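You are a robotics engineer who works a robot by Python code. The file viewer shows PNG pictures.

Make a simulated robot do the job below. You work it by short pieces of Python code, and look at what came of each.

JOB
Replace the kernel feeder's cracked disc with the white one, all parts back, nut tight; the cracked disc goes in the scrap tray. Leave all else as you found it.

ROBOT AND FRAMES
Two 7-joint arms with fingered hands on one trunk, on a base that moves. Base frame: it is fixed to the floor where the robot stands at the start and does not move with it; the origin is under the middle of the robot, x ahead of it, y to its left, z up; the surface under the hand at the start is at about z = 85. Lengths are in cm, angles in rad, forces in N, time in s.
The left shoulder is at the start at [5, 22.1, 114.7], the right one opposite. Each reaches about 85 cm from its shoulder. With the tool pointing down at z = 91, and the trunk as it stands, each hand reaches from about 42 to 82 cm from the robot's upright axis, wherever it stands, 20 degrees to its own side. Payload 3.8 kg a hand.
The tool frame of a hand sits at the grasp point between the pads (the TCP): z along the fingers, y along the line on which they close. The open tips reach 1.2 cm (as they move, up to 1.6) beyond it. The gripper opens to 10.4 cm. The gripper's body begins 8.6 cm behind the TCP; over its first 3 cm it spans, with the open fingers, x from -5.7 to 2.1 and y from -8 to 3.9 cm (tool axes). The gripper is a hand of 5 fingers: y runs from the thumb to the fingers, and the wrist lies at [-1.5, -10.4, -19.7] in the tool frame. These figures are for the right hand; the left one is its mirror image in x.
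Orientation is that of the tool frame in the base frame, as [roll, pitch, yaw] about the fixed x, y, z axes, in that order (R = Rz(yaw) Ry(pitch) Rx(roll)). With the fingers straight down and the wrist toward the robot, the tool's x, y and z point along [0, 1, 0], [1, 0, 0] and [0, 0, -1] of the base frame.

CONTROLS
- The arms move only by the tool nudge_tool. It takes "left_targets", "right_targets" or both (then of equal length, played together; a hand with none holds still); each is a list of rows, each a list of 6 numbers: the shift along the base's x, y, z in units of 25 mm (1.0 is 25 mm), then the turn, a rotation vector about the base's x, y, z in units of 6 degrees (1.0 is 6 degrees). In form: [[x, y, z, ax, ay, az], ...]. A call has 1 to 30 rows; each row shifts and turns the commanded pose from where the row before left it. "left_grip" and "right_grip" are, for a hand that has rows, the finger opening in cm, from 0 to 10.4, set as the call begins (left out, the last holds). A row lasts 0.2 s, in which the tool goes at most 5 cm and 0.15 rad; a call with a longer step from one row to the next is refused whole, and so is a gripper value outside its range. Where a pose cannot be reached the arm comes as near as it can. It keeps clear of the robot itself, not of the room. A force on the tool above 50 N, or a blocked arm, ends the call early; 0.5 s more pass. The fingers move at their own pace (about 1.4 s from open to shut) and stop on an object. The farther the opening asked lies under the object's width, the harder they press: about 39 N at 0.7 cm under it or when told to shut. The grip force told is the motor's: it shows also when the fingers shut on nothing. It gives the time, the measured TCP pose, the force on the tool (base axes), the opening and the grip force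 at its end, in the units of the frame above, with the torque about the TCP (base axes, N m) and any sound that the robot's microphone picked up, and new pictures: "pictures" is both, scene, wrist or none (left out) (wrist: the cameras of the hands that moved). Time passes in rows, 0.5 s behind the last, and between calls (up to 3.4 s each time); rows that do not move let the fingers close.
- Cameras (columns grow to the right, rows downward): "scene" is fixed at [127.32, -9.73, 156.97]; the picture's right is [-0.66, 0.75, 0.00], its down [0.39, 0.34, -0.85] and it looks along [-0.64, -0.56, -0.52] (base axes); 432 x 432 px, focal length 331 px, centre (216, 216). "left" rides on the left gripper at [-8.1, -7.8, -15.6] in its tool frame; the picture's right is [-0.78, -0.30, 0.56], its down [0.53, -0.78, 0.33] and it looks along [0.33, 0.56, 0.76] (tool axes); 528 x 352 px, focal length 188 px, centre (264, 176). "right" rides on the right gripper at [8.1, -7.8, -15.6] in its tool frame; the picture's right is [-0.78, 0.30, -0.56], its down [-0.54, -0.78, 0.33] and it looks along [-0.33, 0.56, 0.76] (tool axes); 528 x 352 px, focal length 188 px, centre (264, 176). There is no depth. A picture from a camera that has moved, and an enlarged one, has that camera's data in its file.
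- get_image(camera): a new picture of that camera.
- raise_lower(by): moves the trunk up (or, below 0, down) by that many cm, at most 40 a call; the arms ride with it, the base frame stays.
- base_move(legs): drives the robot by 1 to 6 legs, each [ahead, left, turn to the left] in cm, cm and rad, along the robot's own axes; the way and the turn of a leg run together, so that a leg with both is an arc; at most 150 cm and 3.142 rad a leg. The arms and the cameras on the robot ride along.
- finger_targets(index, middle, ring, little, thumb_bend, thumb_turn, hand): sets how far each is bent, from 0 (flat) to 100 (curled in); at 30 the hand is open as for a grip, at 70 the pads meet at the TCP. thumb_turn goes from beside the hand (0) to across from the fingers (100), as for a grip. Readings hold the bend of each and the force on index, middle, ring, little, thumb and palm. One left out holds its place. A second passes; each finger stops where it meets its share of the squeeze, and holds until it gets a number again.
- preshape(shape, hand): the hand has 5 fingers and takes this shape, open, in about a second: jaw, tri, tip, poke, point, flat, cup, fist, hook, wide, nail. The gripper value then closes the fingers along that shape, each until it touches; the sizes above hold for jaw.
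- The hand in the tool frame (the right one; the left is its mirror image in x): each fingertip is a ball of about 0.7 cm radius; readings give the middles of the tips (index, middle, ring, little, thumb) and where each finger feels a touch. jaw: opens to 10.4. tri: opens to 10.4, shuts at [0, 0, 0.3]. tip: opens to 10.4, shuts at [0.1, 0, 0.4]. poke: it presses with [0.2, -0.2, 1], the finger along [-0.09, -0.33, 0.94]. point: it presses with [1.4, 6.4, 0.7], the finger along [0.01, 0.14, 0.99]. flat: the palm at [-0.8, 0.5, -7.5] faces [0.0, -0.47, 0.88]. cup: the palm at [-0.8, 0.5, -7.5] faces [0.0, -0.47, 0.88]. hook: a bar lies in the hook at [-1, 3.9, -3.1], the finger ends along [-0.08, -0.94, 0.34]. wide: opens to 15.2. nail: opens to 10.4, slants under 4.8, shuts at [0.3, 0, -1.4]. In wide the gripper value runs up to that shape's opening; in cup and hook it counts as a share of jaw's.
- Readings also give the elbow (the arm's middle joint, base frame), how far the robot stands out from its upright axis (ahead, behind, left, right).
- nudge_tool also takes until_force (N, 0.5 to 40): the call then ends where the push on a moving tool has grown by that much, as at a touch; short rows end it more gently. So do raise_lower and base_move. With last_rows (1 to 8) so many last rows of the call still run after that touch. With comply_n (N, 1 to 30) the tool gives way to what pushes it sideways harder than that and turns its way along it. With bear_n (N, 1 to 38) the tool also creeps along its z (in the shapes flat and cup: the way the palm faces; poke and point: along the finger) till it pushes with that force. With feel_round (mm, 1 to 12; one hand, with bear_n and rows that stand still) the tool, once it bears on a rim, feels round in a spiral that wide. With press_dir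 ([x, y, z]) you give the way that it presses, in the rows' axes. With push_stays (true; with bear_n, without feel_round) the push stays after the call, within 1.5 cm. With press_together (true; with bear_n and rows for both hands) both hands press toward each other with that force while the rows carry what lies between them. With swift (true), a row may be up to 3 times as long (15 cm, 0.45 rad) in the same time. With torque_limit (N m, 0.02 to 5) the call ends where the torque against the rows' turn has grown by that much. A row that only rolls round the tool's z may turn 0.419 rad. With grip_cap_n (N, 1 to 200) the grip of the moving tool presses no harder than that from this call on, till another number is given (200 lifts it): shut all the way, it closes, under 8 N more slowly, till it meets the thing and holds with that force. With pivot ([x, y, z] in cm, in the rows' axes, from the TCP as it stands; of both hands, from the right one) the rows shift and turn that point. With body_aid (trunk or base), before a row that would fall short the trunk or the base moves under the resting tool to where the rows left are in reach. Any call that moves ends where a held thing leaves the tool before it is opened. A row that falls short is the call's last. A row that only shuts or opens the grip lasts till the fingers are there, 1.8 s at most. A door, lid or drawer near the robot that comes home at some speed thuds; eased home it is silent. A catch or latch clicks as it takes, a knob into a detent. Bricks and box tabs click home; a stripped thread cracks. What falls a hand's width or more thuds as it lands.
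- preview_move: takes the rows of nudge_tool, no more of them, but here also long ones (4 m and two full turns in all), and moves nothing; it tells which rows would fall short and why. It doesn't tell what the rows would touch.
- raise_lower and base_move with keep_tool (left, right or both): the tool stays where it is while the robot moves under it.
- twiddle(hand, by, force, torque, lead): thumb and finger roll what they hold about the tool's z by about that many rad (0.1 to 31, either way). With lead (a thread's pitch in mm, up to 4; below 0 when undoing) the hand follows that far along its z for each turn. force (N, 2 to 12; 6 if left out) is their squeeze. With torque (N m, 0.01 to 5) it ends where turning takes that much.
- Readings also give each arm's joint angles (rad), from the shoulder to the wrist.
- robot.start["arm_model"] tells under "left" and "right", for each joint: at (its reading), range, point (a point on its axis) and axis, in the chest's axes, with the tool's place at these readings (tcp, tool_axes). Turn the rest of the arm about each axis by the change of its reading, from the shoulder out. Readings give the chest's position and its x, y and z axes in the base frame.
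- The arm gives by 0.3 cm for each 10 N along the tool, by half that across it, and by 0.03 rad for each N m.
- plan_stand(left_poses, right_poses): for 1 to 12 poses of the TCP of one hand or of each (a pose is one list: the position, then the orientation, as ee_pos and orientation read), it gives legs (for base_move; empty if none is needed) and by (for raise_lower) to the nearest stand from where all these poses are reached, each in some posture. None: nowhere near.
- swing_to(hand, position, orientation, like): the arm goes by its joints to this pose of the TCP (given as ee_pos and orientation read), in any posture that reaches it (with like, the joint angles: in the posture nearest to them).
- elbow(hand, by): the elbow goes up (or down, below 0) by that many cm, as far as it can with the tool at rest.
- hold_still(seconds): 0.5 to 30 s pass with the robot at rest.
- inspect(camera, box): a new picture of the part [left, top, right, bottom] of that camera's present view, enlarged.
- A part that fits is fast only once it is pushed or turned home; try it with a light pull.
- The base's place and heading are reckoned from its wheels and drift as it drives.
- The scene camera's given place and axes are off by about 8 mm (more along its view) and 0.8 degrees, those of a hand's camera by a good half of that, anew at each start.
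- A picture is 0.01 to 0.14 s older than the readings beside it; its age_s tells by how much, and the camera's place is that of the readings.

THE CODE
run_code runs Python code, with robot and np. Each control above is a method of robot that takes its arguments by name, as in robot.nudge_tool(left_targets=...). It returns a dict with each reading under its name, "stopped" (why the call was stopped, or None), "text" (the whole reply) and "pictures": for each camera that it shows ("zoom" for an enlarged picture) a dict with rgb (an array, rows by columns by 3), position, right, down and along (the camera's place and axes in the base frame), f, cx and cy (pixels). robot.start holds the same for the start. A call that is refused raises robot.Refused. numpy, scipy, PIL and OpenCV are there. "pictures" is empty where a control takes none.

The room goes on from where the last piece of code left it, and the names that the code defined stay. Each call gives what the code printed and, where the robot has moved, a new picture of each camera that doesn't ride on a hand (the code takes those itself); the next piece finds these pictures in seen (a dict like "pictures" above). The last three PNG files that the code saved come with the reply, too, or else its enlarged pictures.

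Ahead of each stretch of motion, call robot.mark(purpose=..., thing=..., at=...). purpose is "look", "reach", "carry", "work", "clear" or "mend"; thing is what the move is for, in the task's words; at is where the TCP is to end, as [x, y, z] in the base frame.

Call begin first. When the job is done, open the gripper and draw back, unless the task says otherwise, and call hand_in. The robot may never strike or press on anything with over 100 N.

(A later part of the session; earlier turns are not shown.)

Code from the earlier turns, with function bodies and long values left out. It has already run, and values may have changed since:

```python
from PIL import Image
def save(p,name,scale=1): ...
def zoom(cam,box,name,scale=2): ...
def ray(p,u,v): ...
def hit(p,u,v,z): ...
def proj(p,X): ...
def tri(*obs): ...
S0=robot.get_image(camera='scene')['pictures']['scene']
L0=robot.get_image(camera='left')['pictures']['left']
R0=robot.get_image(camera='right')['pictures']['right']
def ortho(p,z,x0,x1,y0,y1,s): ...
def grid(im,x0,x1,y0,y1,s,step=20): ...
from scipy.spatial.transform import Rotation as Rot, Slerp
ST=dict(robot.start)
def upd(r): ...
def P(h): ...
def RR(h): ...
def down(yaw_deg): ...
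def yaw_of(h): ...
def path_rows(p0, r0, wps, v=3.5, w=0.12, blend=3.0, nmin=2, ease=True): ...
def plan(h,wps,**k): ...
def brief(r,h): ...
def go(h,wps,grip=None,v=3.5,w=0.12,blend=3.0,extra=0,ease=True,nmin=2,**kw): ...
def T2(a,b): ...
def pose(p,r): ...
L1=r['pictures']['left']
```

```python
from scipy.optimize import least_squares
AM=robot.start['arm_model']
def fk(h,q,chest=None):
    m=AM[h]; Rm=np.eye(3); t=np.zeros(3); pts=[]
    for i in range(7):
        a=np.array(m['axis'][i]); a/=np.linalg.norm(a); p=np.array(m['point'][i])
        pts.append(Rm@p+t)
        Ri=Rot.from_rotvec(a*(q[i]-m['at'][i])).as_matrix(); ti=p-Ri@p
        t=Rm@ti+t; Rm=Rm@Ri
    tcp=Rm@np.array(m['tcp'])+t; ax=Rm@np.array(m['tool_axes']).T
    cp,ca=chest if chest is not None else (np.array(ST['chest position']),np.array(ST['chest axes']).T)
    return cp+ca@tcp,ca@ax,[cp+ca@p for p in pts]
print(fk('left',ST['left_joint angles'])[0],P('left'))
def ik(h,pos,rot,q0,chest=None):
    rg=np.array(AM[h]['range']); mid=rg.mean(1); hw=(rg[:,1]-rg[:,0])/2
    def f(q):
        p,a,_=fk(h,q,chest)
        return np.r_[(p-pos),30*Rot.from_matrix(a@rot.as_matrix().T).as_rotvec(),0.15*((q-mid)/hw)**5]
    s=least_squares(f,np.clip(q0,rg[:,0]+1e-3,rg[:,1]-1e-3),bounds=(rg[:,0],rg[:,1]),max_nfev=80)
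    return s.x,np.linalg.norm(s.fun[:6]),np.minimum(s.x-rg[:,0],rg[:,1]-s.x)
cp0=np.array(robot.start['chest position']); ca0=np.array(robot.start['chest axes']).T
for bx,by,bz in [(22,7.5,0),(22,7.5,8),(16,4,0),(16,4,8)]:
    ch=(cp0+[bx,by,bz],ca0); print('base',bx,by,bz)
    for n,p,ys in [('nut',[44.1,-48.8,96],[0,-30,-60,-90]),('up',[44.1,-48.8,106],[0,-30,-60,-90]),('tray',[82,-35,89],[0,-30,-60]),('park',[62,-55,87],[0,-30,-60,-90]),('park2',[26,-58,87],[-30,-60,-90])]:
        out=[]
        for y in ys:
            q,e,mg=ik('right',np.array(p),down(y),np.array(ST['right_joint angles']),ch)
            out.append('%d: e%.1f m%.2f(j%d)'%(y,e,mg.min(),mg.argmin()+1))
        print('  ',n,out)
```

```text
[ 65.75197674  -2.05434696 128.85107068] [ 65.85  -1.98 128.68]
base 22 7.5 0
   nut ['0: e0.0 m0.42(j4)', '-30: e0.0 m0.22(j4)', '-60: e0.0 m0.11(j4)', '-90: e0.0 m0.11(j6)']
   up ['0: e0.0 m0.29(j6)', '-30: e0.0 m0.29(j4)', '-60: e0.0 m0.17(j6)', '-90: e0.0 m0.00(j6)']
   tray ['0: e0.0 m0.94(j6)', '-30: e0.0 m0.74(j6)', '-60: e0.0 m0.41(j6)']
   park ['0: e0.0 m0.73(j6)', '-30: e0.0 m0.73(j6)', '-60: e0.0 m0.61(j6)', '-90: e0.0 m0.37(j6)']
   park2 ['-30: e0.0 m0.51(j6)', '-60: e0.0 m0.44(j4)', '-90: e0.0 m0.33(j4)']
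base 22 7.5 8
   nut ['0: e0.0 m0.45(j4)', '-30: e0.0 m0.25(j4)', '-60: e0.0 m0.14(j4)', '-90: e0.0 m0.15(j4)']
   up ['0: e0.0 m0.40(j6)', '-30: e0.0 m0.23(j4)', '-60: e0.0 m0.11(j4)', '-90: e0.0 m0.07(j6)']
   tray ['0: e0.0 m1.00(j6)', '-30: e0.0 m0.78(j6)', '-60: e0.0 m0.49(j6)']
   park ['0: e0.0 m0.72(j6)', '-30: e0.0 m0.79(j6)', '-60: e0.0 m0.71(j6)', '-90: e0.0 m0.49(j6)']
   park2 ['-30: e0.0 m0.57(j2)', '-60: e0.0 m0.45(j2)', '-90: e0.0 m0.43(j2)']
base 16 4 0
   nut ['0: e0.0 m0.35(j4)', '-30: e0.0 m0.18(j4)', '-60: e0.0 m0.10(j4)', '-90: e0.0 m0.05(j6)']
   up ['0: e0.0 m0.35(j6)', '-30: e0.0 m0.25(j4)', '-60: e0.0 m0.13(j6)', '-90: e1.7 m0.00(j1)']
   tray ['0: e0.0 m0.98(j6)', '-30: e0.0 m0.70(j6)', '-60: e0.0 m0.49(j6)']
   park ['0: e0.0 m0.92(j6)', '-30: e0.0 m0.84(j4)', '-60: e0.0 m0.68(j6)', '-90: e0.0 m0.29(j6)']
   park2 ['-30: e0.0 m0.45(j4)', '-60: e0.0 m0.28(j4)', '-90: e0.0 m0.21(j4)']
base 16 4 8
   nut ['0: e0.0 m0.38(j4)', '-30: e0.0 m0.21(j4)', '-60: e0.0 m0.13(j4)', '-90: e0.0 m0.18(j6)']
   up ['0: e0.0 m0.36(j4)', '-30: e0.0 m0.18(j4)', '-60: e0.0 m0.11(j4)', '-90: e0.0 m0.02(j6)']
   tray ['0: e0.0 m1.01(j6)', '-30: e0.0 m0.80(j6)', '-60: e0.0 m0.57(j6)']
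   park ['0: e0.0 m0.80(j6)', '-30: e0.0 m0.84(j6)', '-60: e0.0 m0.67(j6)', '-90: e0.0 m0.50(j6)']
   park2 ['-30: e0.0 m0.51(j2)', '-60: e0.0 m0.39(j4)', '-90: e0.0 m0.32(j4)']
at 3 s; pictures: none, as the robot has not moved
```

```python
for bx,by,hd in [(26,11,0),(30,14,0),(26,12,-20),(30,14,-25)]:
    Rz=Rot.from_euler('z',hd,degrees=True).as_matrix()
    ch=(Rz@cp0+[bx,by,0],Rz@ca0); print('base',bx,by,hd)
    for n,p,ys in [('nut',[44.1,-48.8,96],[0,-30,-60,-90]),('up',[44.1,-48.8,106],[0,-30,-60,-90]),('tray',[82,-35,89],[0,-30,-60]),('park',[62,-55,87],[0,-30,-60,-90]),('park2',[26,-58,87],[-30,-60,-90])]:
        out=[]
        for y in ys:
            q,e,mg=ik('right',np.array(p),down(y),np.array(ST['right_joint angles']),ch)
            out.append('%d: e%.1f m%.2f(j%d)'%(y,e,mg.min(),mg.argmin()+1))
        print('  ',n,out)
```

```text
base 26 11 0
   nut ['0: e0.0 m0.39(j6)', '-30: e0.0 m0.33(j4)', '-60: e0.0 m0.18(j4)', '-90: e0.0 m0.17(j4)']
   up ['0: e0.0 m0.26(j6)', '-30: e0.0 m0.29(j6)', '-60: e0.0 m0.21(j6)', '-90: e0.0 m0.01(j6)']
   tray ['0: e0.0 m0.94(j6)', '-30: e0.0 m0.70(j6)', '-60: e0.0 m0.46(j6)']
   park ['0: e0.0 m0.74(j6)', '-30: e0.0 m0.72(j6)', '-60: e0.0 m0.58(j6)', '-90: e0.0 m0.50(j6)']
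   park2 ['-30: e0.0 m0.50(j6)', '-60: e0.0 m0.58(j6)', '-90: e0.0 m0.48(j4)']
base 30 14 0
   nut ['0: e0.0 m0.36(j6)', '-30: e0.0 m0.43(j6)', '-60: e0.0 m0.27(j4)', '-90: e0.0 m0.22(j6)']
   up ['0: e0.0 m0.22(j6)', '-30: e0.0 m0.28(j6)', '-60: e0.0 m0.23(j6)', '-90: e0.0 m0.06(j6)']
   tray ['0: e0.0 m0.87(j4)', '-30: e0.0 m0.75(j4)', '-60: e0.0 m0.56(j6)']
   park ['0: e0.0 m0.69(j6)', '-30: e0.0 m0.72(j6)', '-60: e0.0 m0.64(j6)', '-90: e0.0 m0.51(j6)']
   park2 ['-30: e0.0 m0.48(j6)', '-60: e0.0 m0.58(j6)', '-90: e0.0 m0.56(j6)']
base 26 12 -20
   nut ['0: e0.0 m0.59(j6)', '-30: e0.0 m0.41(j4)', '-60: e0.0 m0.30(j4)', '-90: e0.0 m0.25(j6)']
   up ['0: e0.0 m0.45(j6)', '-30: e0.0 m0.45(j6)', '-60: e0.0 m0.32(j6)', '-90: e0.0 m0.08(j6)']
   tray ['0: e0.0 m1.02(j6)', '-30: e0.0 m0.81(j6)', '-60: e0.0 m0.56(j6)']
   park ['0: e0.0 m0.89(j6)', '-30: e0.0 m0.95(j6)', '-60: e0.0 m0.72(j6)', '-90: e0.0 m0.40(j6)']
   park2 ['-30: e0.0 m0.60(j6)', '-60: e0.0 m0.58(j4)', '-90: e0.0 m0.49(j4)']
base 30 14 -25
   nut ['0: e0.0 m0.60(j6)', '-30: e0.0 m0.48(j4)', '-60: e0.0 m0.36(j4)', '-90: e0.0 m0.31(j6)']
   up ['0: e0.0 m0.46(j6)', '-30: e0.0 m0.48(j6)', '-60: e0.0 m0.37(j6)', '-90: e0.0 m0.14(j6)']
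   tray ['0: e0.0 m1.01(j6)', '-30: e0.0 m0.82(j6)', '-60: e0.0 m0.68(j6)']
   park ['0: e0.0 m0.87(j6)', '-30: e0.0 m0.97(j6)', '-60: e0.0 m0.75(j6)', '-90: e0.0 m0.44(j6)']
   park2 ['-30: e0.0 m0.63(j6)', '-60: e0.0 m0.66(j6)', '-90: e0.0 m0.57(j6)']
at 3 s; pictures: none, as the robot has not moved
```

```python
for z in [0,20,45,70]:
    print(z,hit(L0,545/2,688/2,z).round(1),hit(L0,515/2,703/2,z).round(1),'stool',hit(L0,505/2,610/2,z).round(1), hit(L0,405/2,632/2,z).round(1))
a=grid(ortho(L0,0,-60,160,-70,130,4),-60,160,-70,130,4); b=grid(ortho(R0,0,-60,160,-70,130,4),-60,160,-70,130,4); c=grid(ortho(S0,0,-100,120,-100,100,4),-100,120,-100,100,4)
Image.fromarray(a).save('a.png');Image.fromarray(b).save('b.png');Image.fromarray(c).save('c.png')
```

```text
0 [24.  72.7  0. ] [22.6 85.3  0. ] stool [47. 81.  0.] [ 52.8 132.4  -0. ]
20 [26.8 58.4 20. ] [25.6 69.  20. ] stool [46.1 65.4 20. ] [ 51.1 108.6  20. ]
45 [30.4 40.5 45. ] [29.5 48.6 45. ] stool [45.1 45.8 45. ] [48.9 78.8 45. ]
70 [33.9 22.6 70. ] [33.3 28.2 70. ] stool [44.1 26.3 70. ] [46.7 49.1 70. ]
at 3 s; pictures: a.png, b.png, c.png
```

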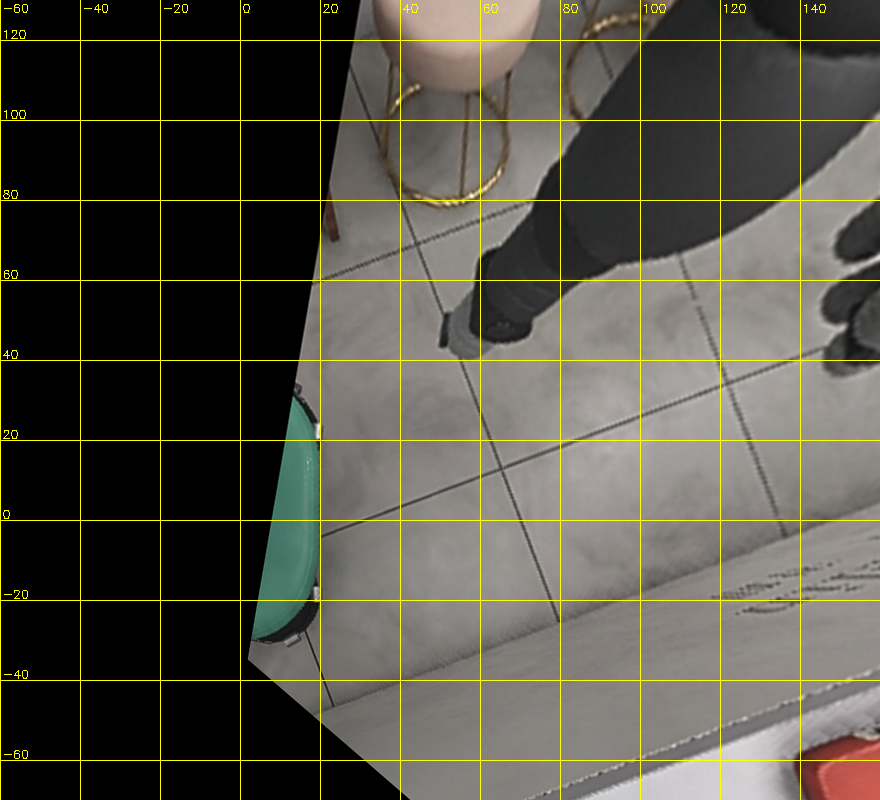

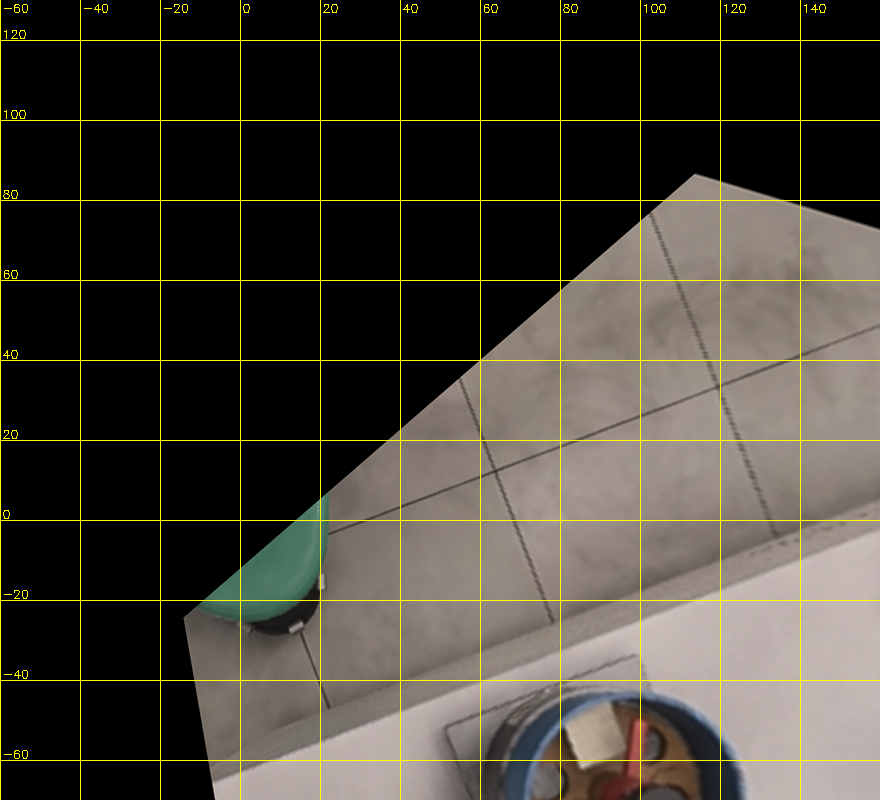

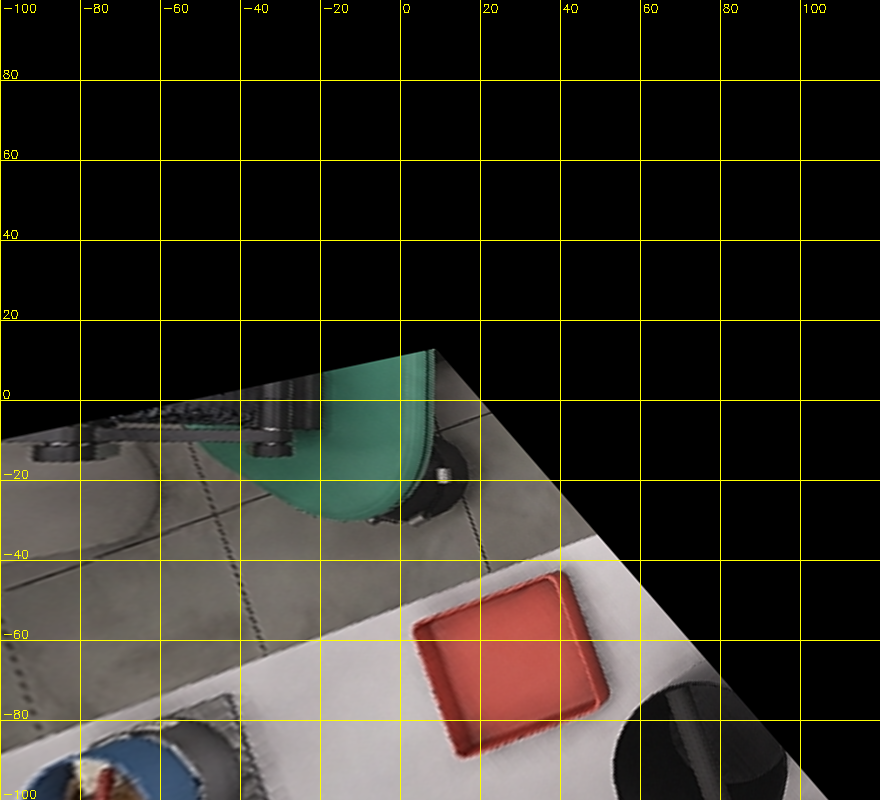

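```python
def leg_to(x,y,hd):
    bx,by,bh=ST['robot x, y, heading']; th=np.radians(hd)-bh
    d=Rot.from_euler('z',-bh).apply([x-bx,y-by,0])[:2]
    V=np.eye(2) if abs(th)<1e-4 else np.array([[np.sin(th),-(1-np.cos(th))],[1-np.cos(th),np.sin(th)]])/th
    a=np.linalg.solve(V,d); return [float(a[0]),float(a[1]),float(th)]
lg=leg_to(30,13,-25); print(lg)
robot.mark(purpose='reach',thing='kernel feeder',at=[39.5,-46,110])
r=upd(robot.base_move(legs=[lg])); print(r['text'])
L2=robot.get_image(camera='left')['pictures']['left']; R2=robot.get_image(camera='right')['pictures']['right']
save(L2,'a.png',2); save(R2,'b.png',2)
```

```text
[26.87186846627967, 19.465828631407902, -0.4333323129985824]
clock: 5.8
left_ee_pos: [88.62, -16.21, 128.93]
left_orientation: [2.879, 0.003, 0.188]
left_contact_force: [0.9, -0.9, -1.2]
left_wrist_torque: [-0.02, -0.05, 0.0]
left_grip_width: 10.39
left_grasp_force: 0.1
left_shape: jaw
left_bend: [30.0, 30.0, 30.0, 30.0, 30.0, 97.0]
left_finger forces: [0.1, 0.1, 0.1, 0.0, 0.1, 0.0]
left_fingertips: [[-0.58, 5.82, 0.34], [1.12, 5.93, 0.39], [2.75, 5.96, -0.01], [4.35, 5.77, -1.81], [-0.01, -5.92, 0.14]]
left_joint angles: [2.171, -0.11, -0.801, 0.173, 1.459, -1.379, -0.567]
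left_elbow: [64.32, 15.86, 128.88]
right_ee_pos: [39.38, -45.71, 110.19]
right_orientation: [3.139, -0.002, 1.142]
right_contact_force: [-0.7, -0.2, -0.4]
right_wrist_torque: [-0.01, 0.0, 0.03]
right_grip_width: 10.36
right_grasp_force: 0.1
right_shape: jaw
right_bend: [30.0, 30.0, 30.0, 30.0, 30.0, 97.0]
right_finger forces: [0.0, 0.0, 0.1, 0.0, 0.1, 0.1]
right_fingertips: [[0.6, 5.79, 0.25], [-1.14, 5.92, 0.34], [-2.84, 5.86, 0.0], [-4.36, 5.65, -1.9], [0.0, -5.94, 0.16]]
right_joint angles: [0.03, 1.049, 1.073, 2.058, 1.339, -1.948, 0.021]
right_elbow: [14.23, -33.11, 102.22]
trunk travel left (down, up): [-22.4, 23.2]
robot x, y, heading: [30.0, 13.15, -0.431]
stands out: [73.1, 36.6, 32.5, 55.8]
chest position: [30.73, 12.56, 115.13]
chest axes: [[0.8997, -0.4131, -0.1407], [0.4174, 0.9087, 0.0008], [0.1276, -0.0594, 0.99]]
at 6 s; pictures: scene, a.png, b.png
```

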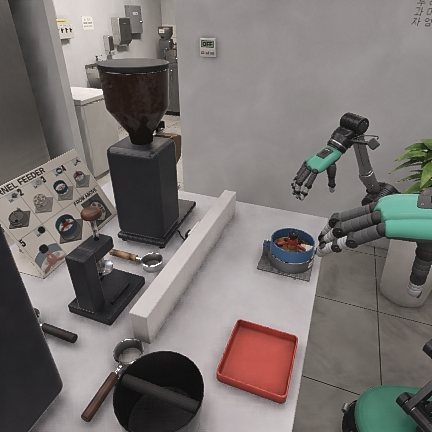

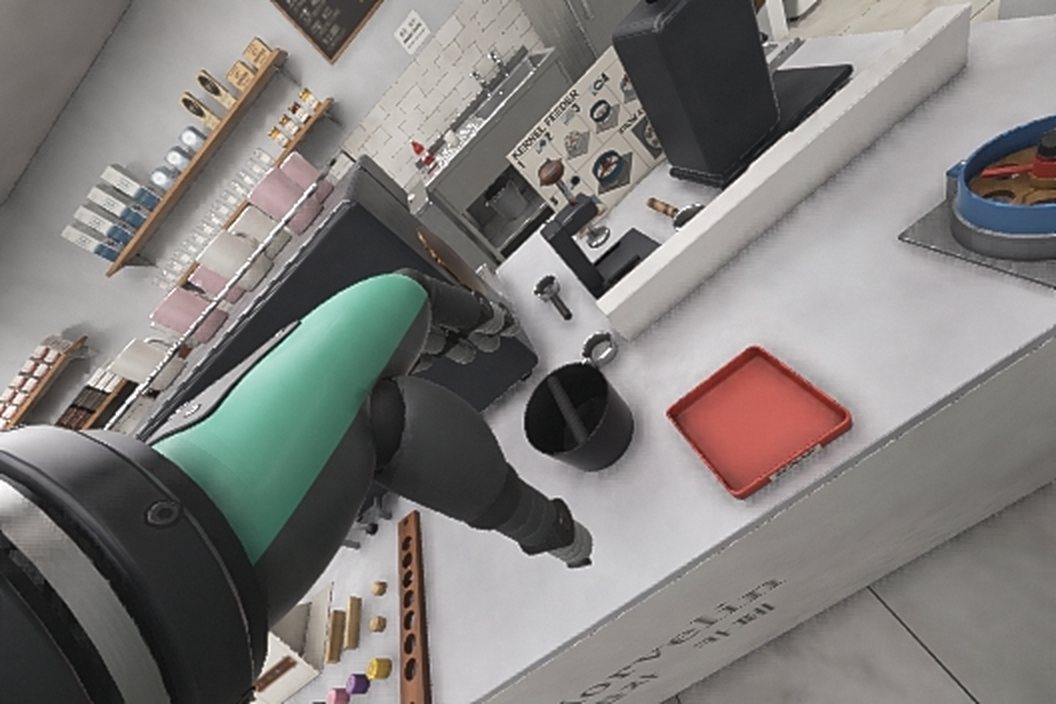

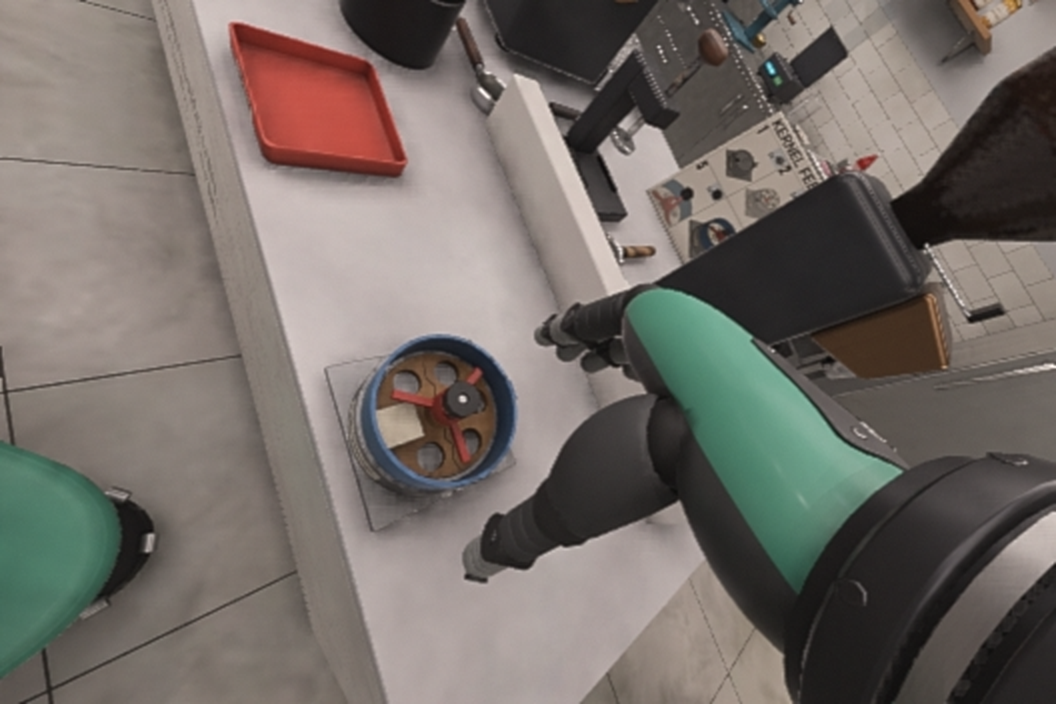

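```python
Image.fromarray(grid(ortho(L2,85,-10,190,-140,20,5),-10,190,-140,20,5)).save('a.png')
Image.fromarray(grid(ortho(R2,85,-10,190,-140,20,5),-10,190,-140,20,5)).save('b.png')
z=zoom('left',[340,0,500,100],'c.png')
```

```text
at 6 s; pictures: a.png, b.png, c.png
```

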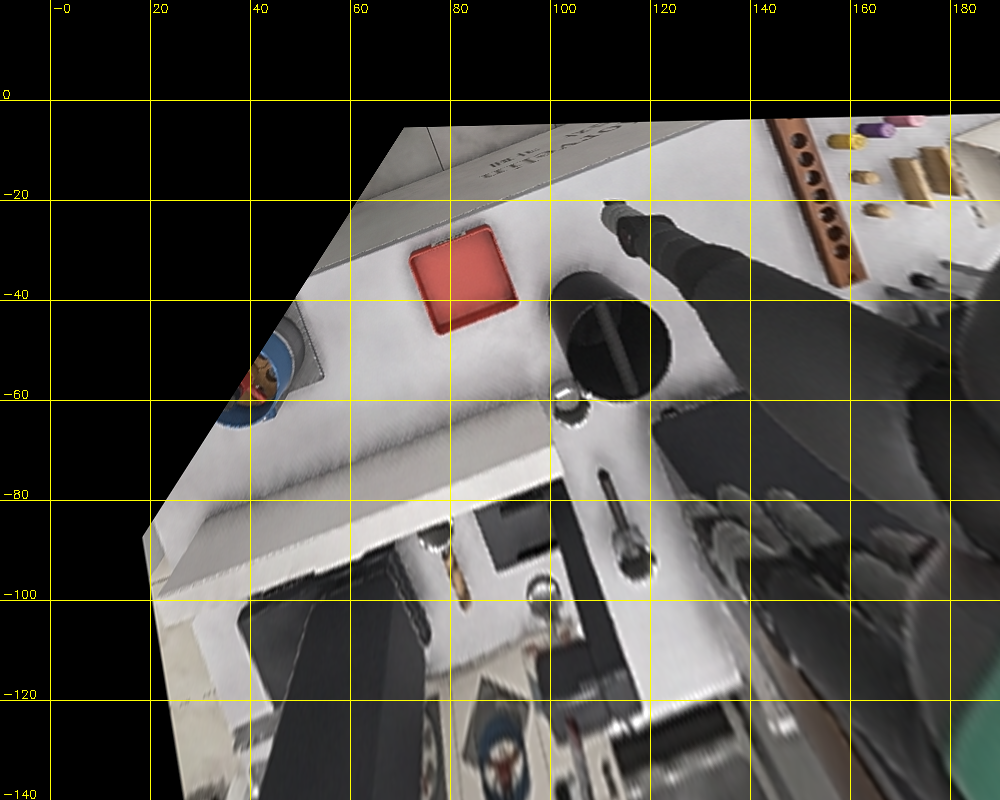

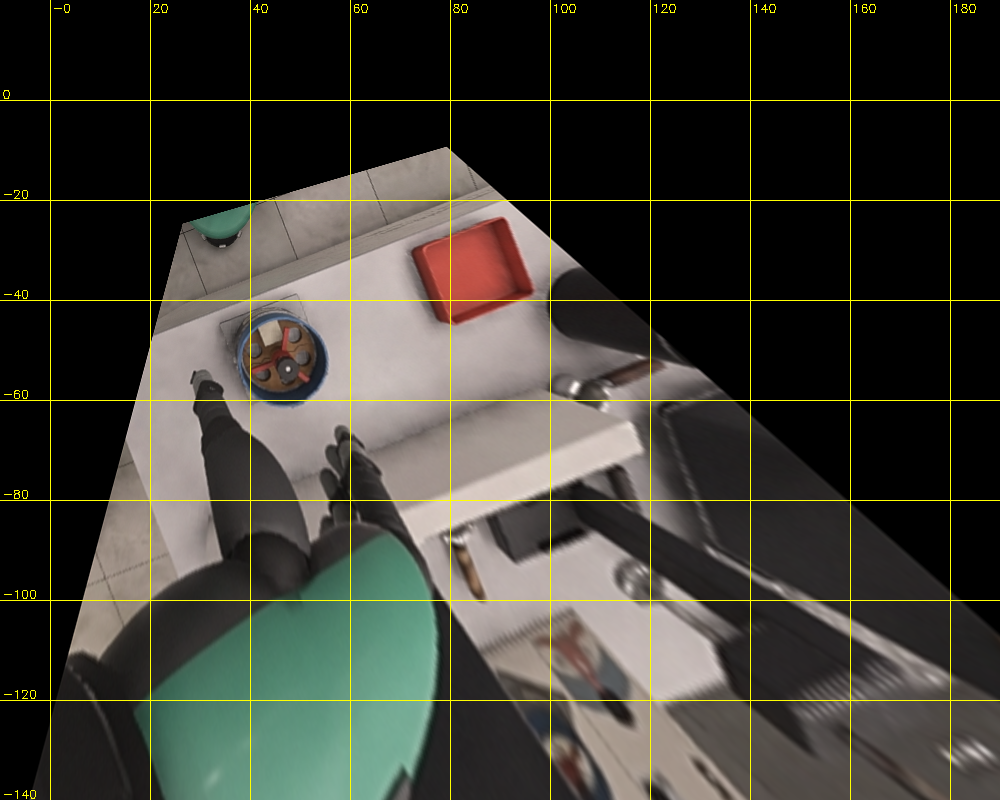

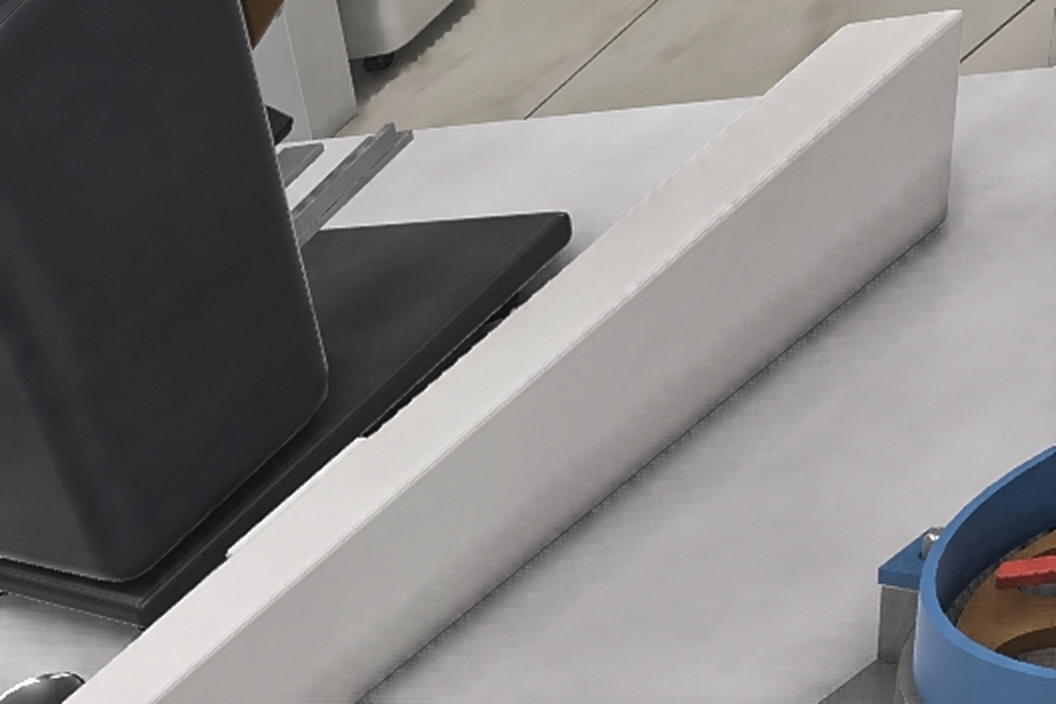

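```python
def both(lw,rw,**kw):
    a=plan('left',lw); b=plan('right',rw); n=max(len(a),len(b))
    a=plan('left',lw,nmin=n); b=plan('right',rw,nmin=n)
    return a,b
a,b=both([([82,12,118],down(-35))],[([43,-48,108],down(-60))])
print(len(a),len(b)); print(robot.preview_move(left_targets=a,right_targets=b)['text'])
robot.mark(purpose='look',thing='white disc',at=[43,-48,108])
r=upd(robot.nudge_tool(left_targets=a,right_targets=b,pictures='wrist')); brief(r,'left'); brief(r,'right')
L3=r['pictures']['left']; R3=r['pictures']['right']; save(L3,'a.png',2); save(R3,'b.png',2)
```

```text
11 11
every row is in reach
left fingertips at the last pose, as now bent (base frame): [[86.6, 8.2, 117.7], [87.6, 9.5, 117.6], [88.7, 10.9, 118.0], [89.3, 12.3, 119.9], [77.3, 15.4, 117.8]]
right fingertips at the last pose, as now bent (base frame): [[46.5, -52.7, 107.7], [45.1, -53.6, 107.6], [43.6, -54.5, 108.0], [42.2, -55.1, 109.9], [40.2, -42.9, 107.8]]
t 8.5 stopped None | pos [82.23, 12.05, 117.88] yaw -34.9 z-axis [ 0.001 -0.002 -1.   ] F [0.4, 0.0, -0.4] T [0.0, 0.01, 0.03] w 10.39 gf 0.1 ff [0.0, 0.0, 0.0, 0.0, 0.1, 0.0]
t 8.5 stopped None | pos [43.24, -48.12, 108.05] yaw -60.0 z-axis [-0.004  0.007 -1.   ] F [-0.9, -0.5, -0.2] T [0.0, 0.03, -0.05] w 10.36 gf 0.1 ff [0.1, 0.0, 0.0, 0.0, 0.0, 0.0]
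at 8 s; pictures: scene, a.png, b.png
```

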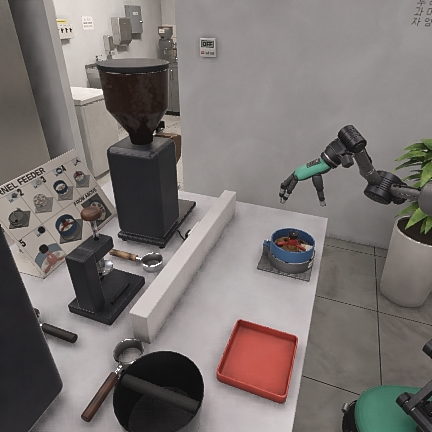

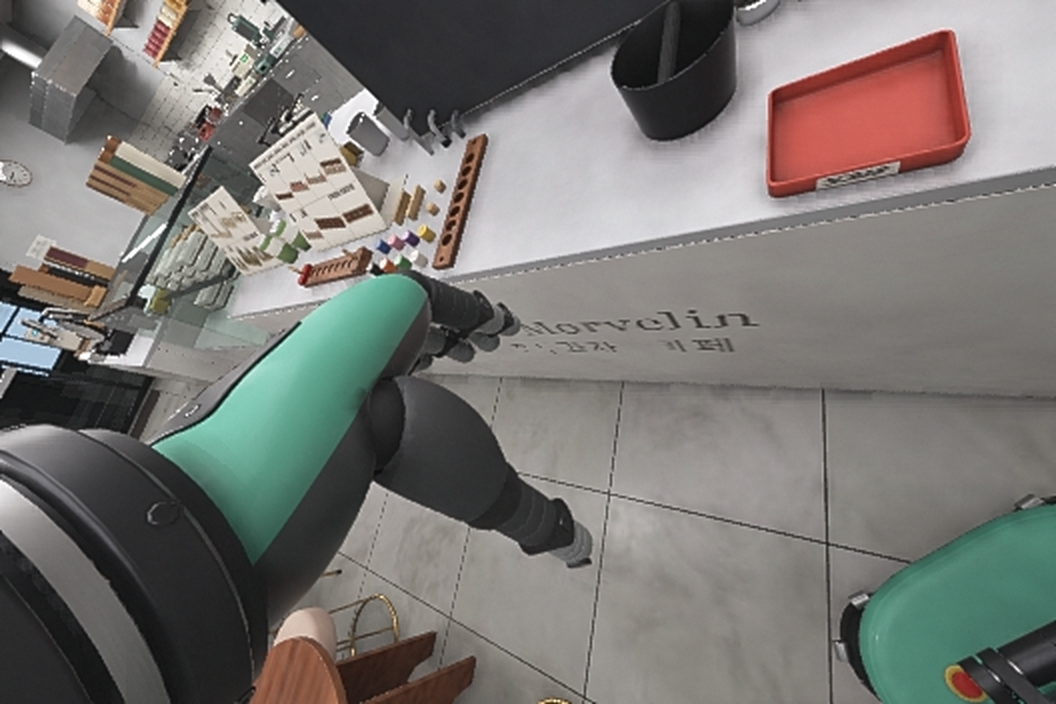

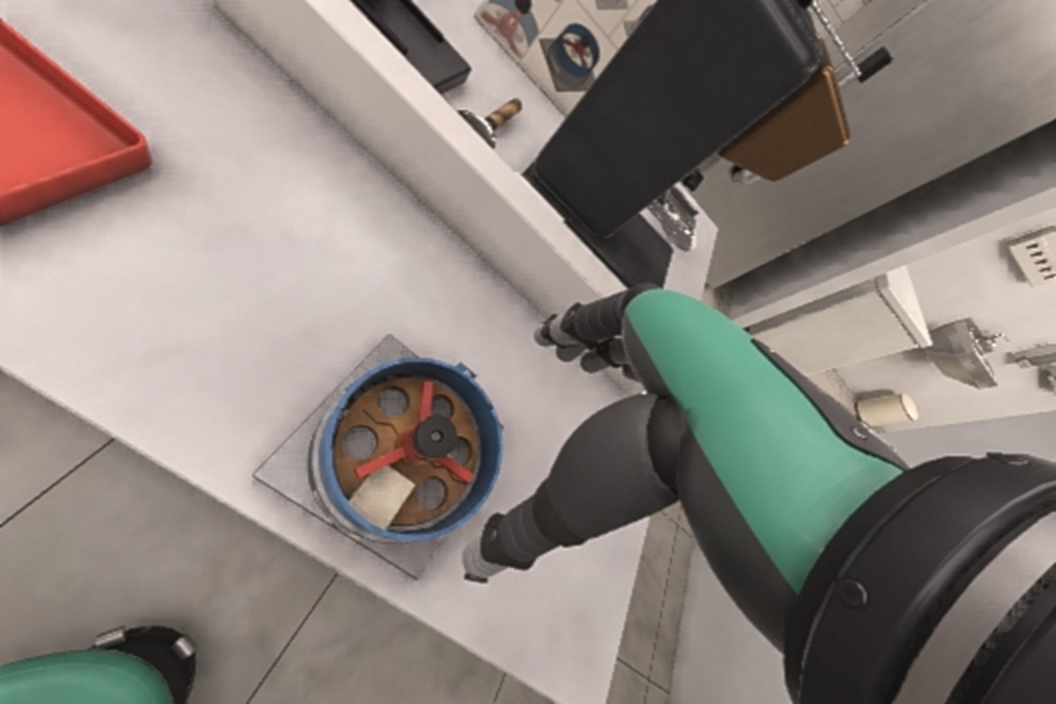

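```python
z=zoom('right',[300,60,390,160],'a.png')
z=zoom('left',[80,40,250,160],'b.png')
z=zoom('left',[110,270,260,352],'c.png')
```

```text
at 8 s; pictures: a.png, b.png, c.png
```

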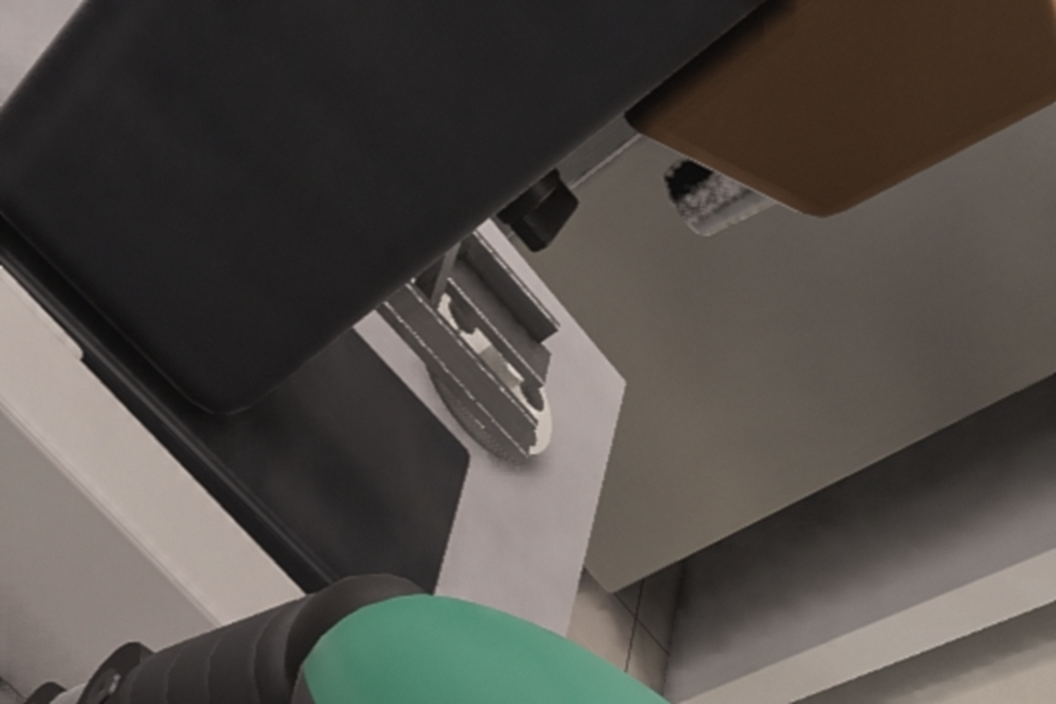

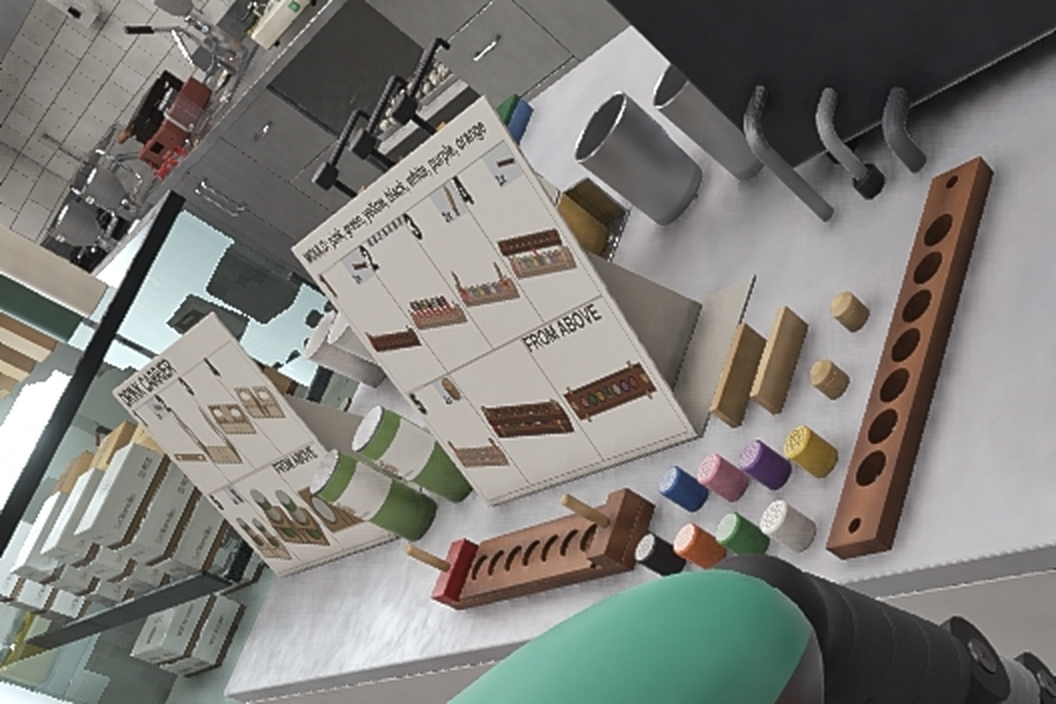

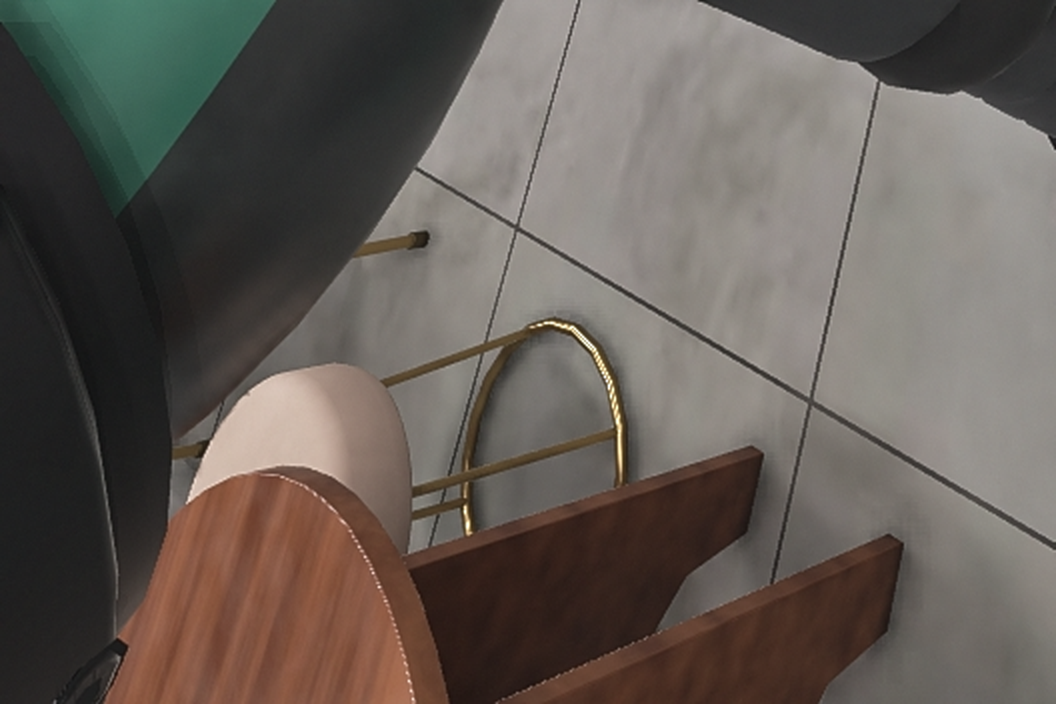

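```python
zd=zoom('right',[318,88,360,132],'a.png')
Image.fromarray(grid(ortho(zd,86,30,70,-150,-110,20),30,70,-150,-110,20,5)).save('b.png')
print(hit(R3,718/2,230/2,85),hit(R3,610/2,700/2,85))
Image.fromarray(grid(ortho(R3,0,-120,100,-330,-20,3),-120,100,-330,-20,3)).save('c.png')
```

```text
[  46.53083695 -149.15158153   85.        ] [  9.35062938 -53.9428617   85.        ]
at 8 s; pictures: a.png, b.png, c.png
```

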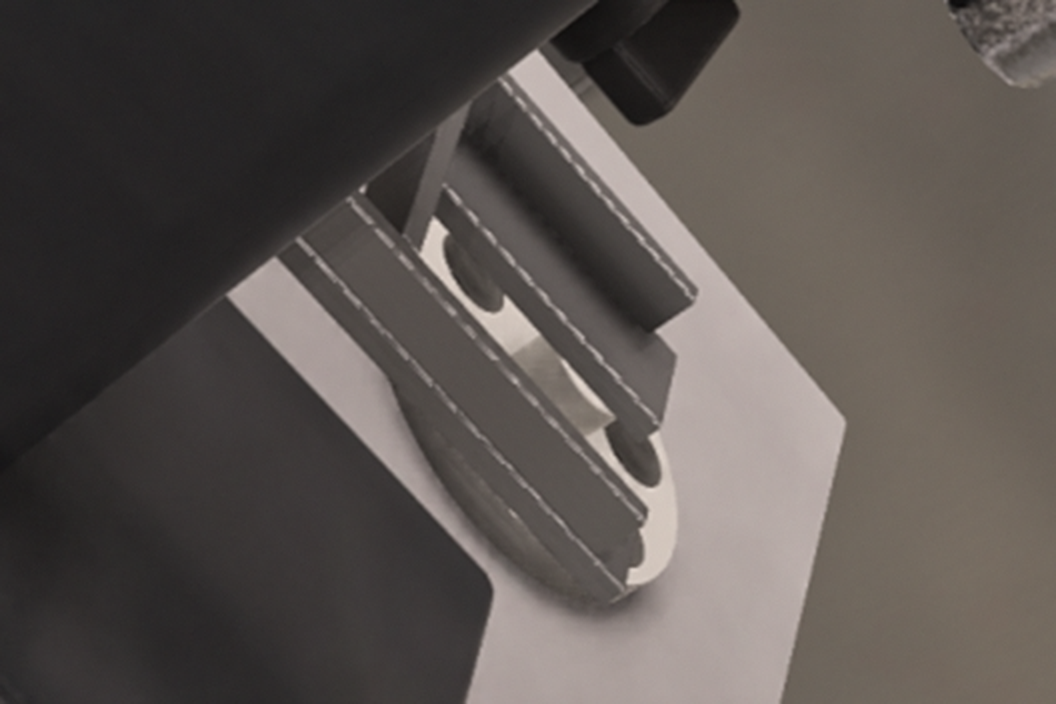

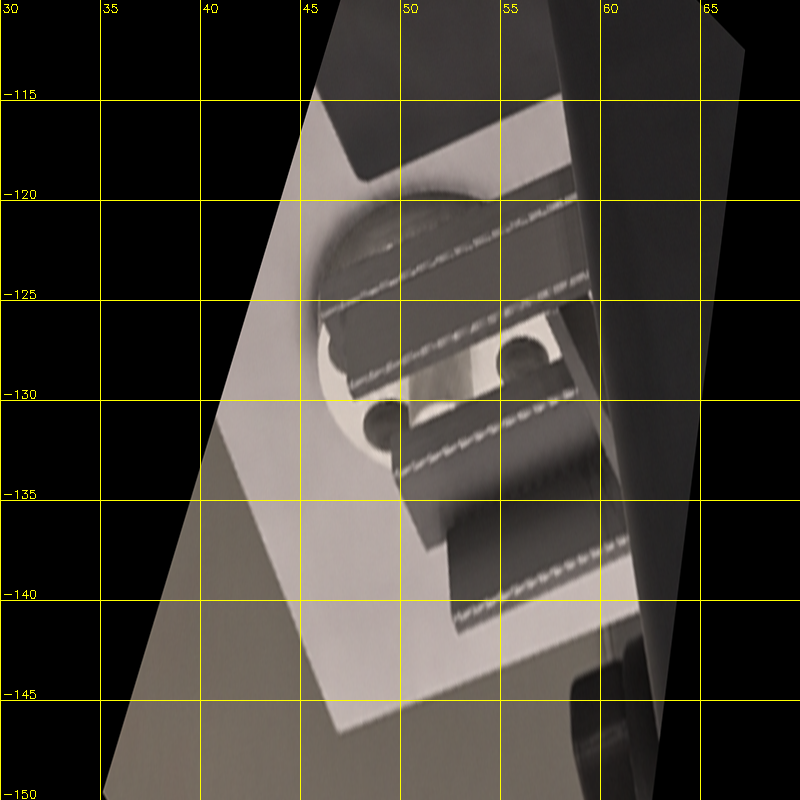

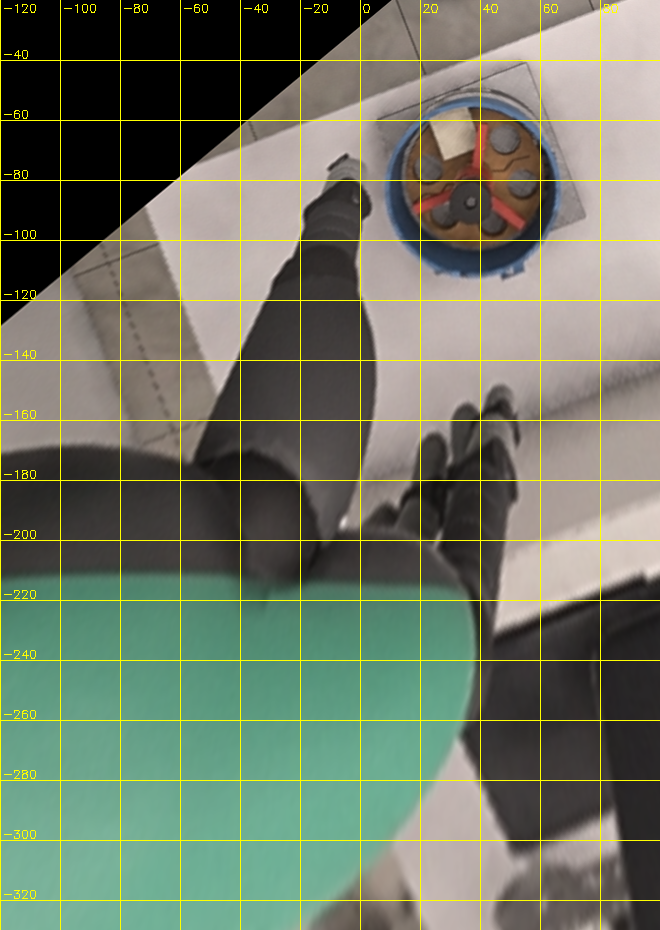

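```python
zp=zoom('scene',[322,125,432,325],'a.png')
print(zp['rgb'].shape,zp['f'])
S3=robot.get_image(camera='scene')['pictures']['scene']
Image.fromarray(grid(ortho(S3,0,-160,60,-200,20,4),-160,60,-200,20,4)).save('b.png')
zq=zoom('right',[330,90,528,260],'c.png')
E=np.array([np.cos(np.radians(20.5)),np.sin(np.radians(20.5)),0]); N=np.array([E[1],-E[0],0])
def sd(p): return np.array([p@E,p@N,p[2]]).round(1)
def xy(s,d,z=0): return s*E+d*N+np.array([0,0,z])
```

```text
(432, 432, 3) 715.0
at 8 s; pictures: a.png, b.png, c.png
```

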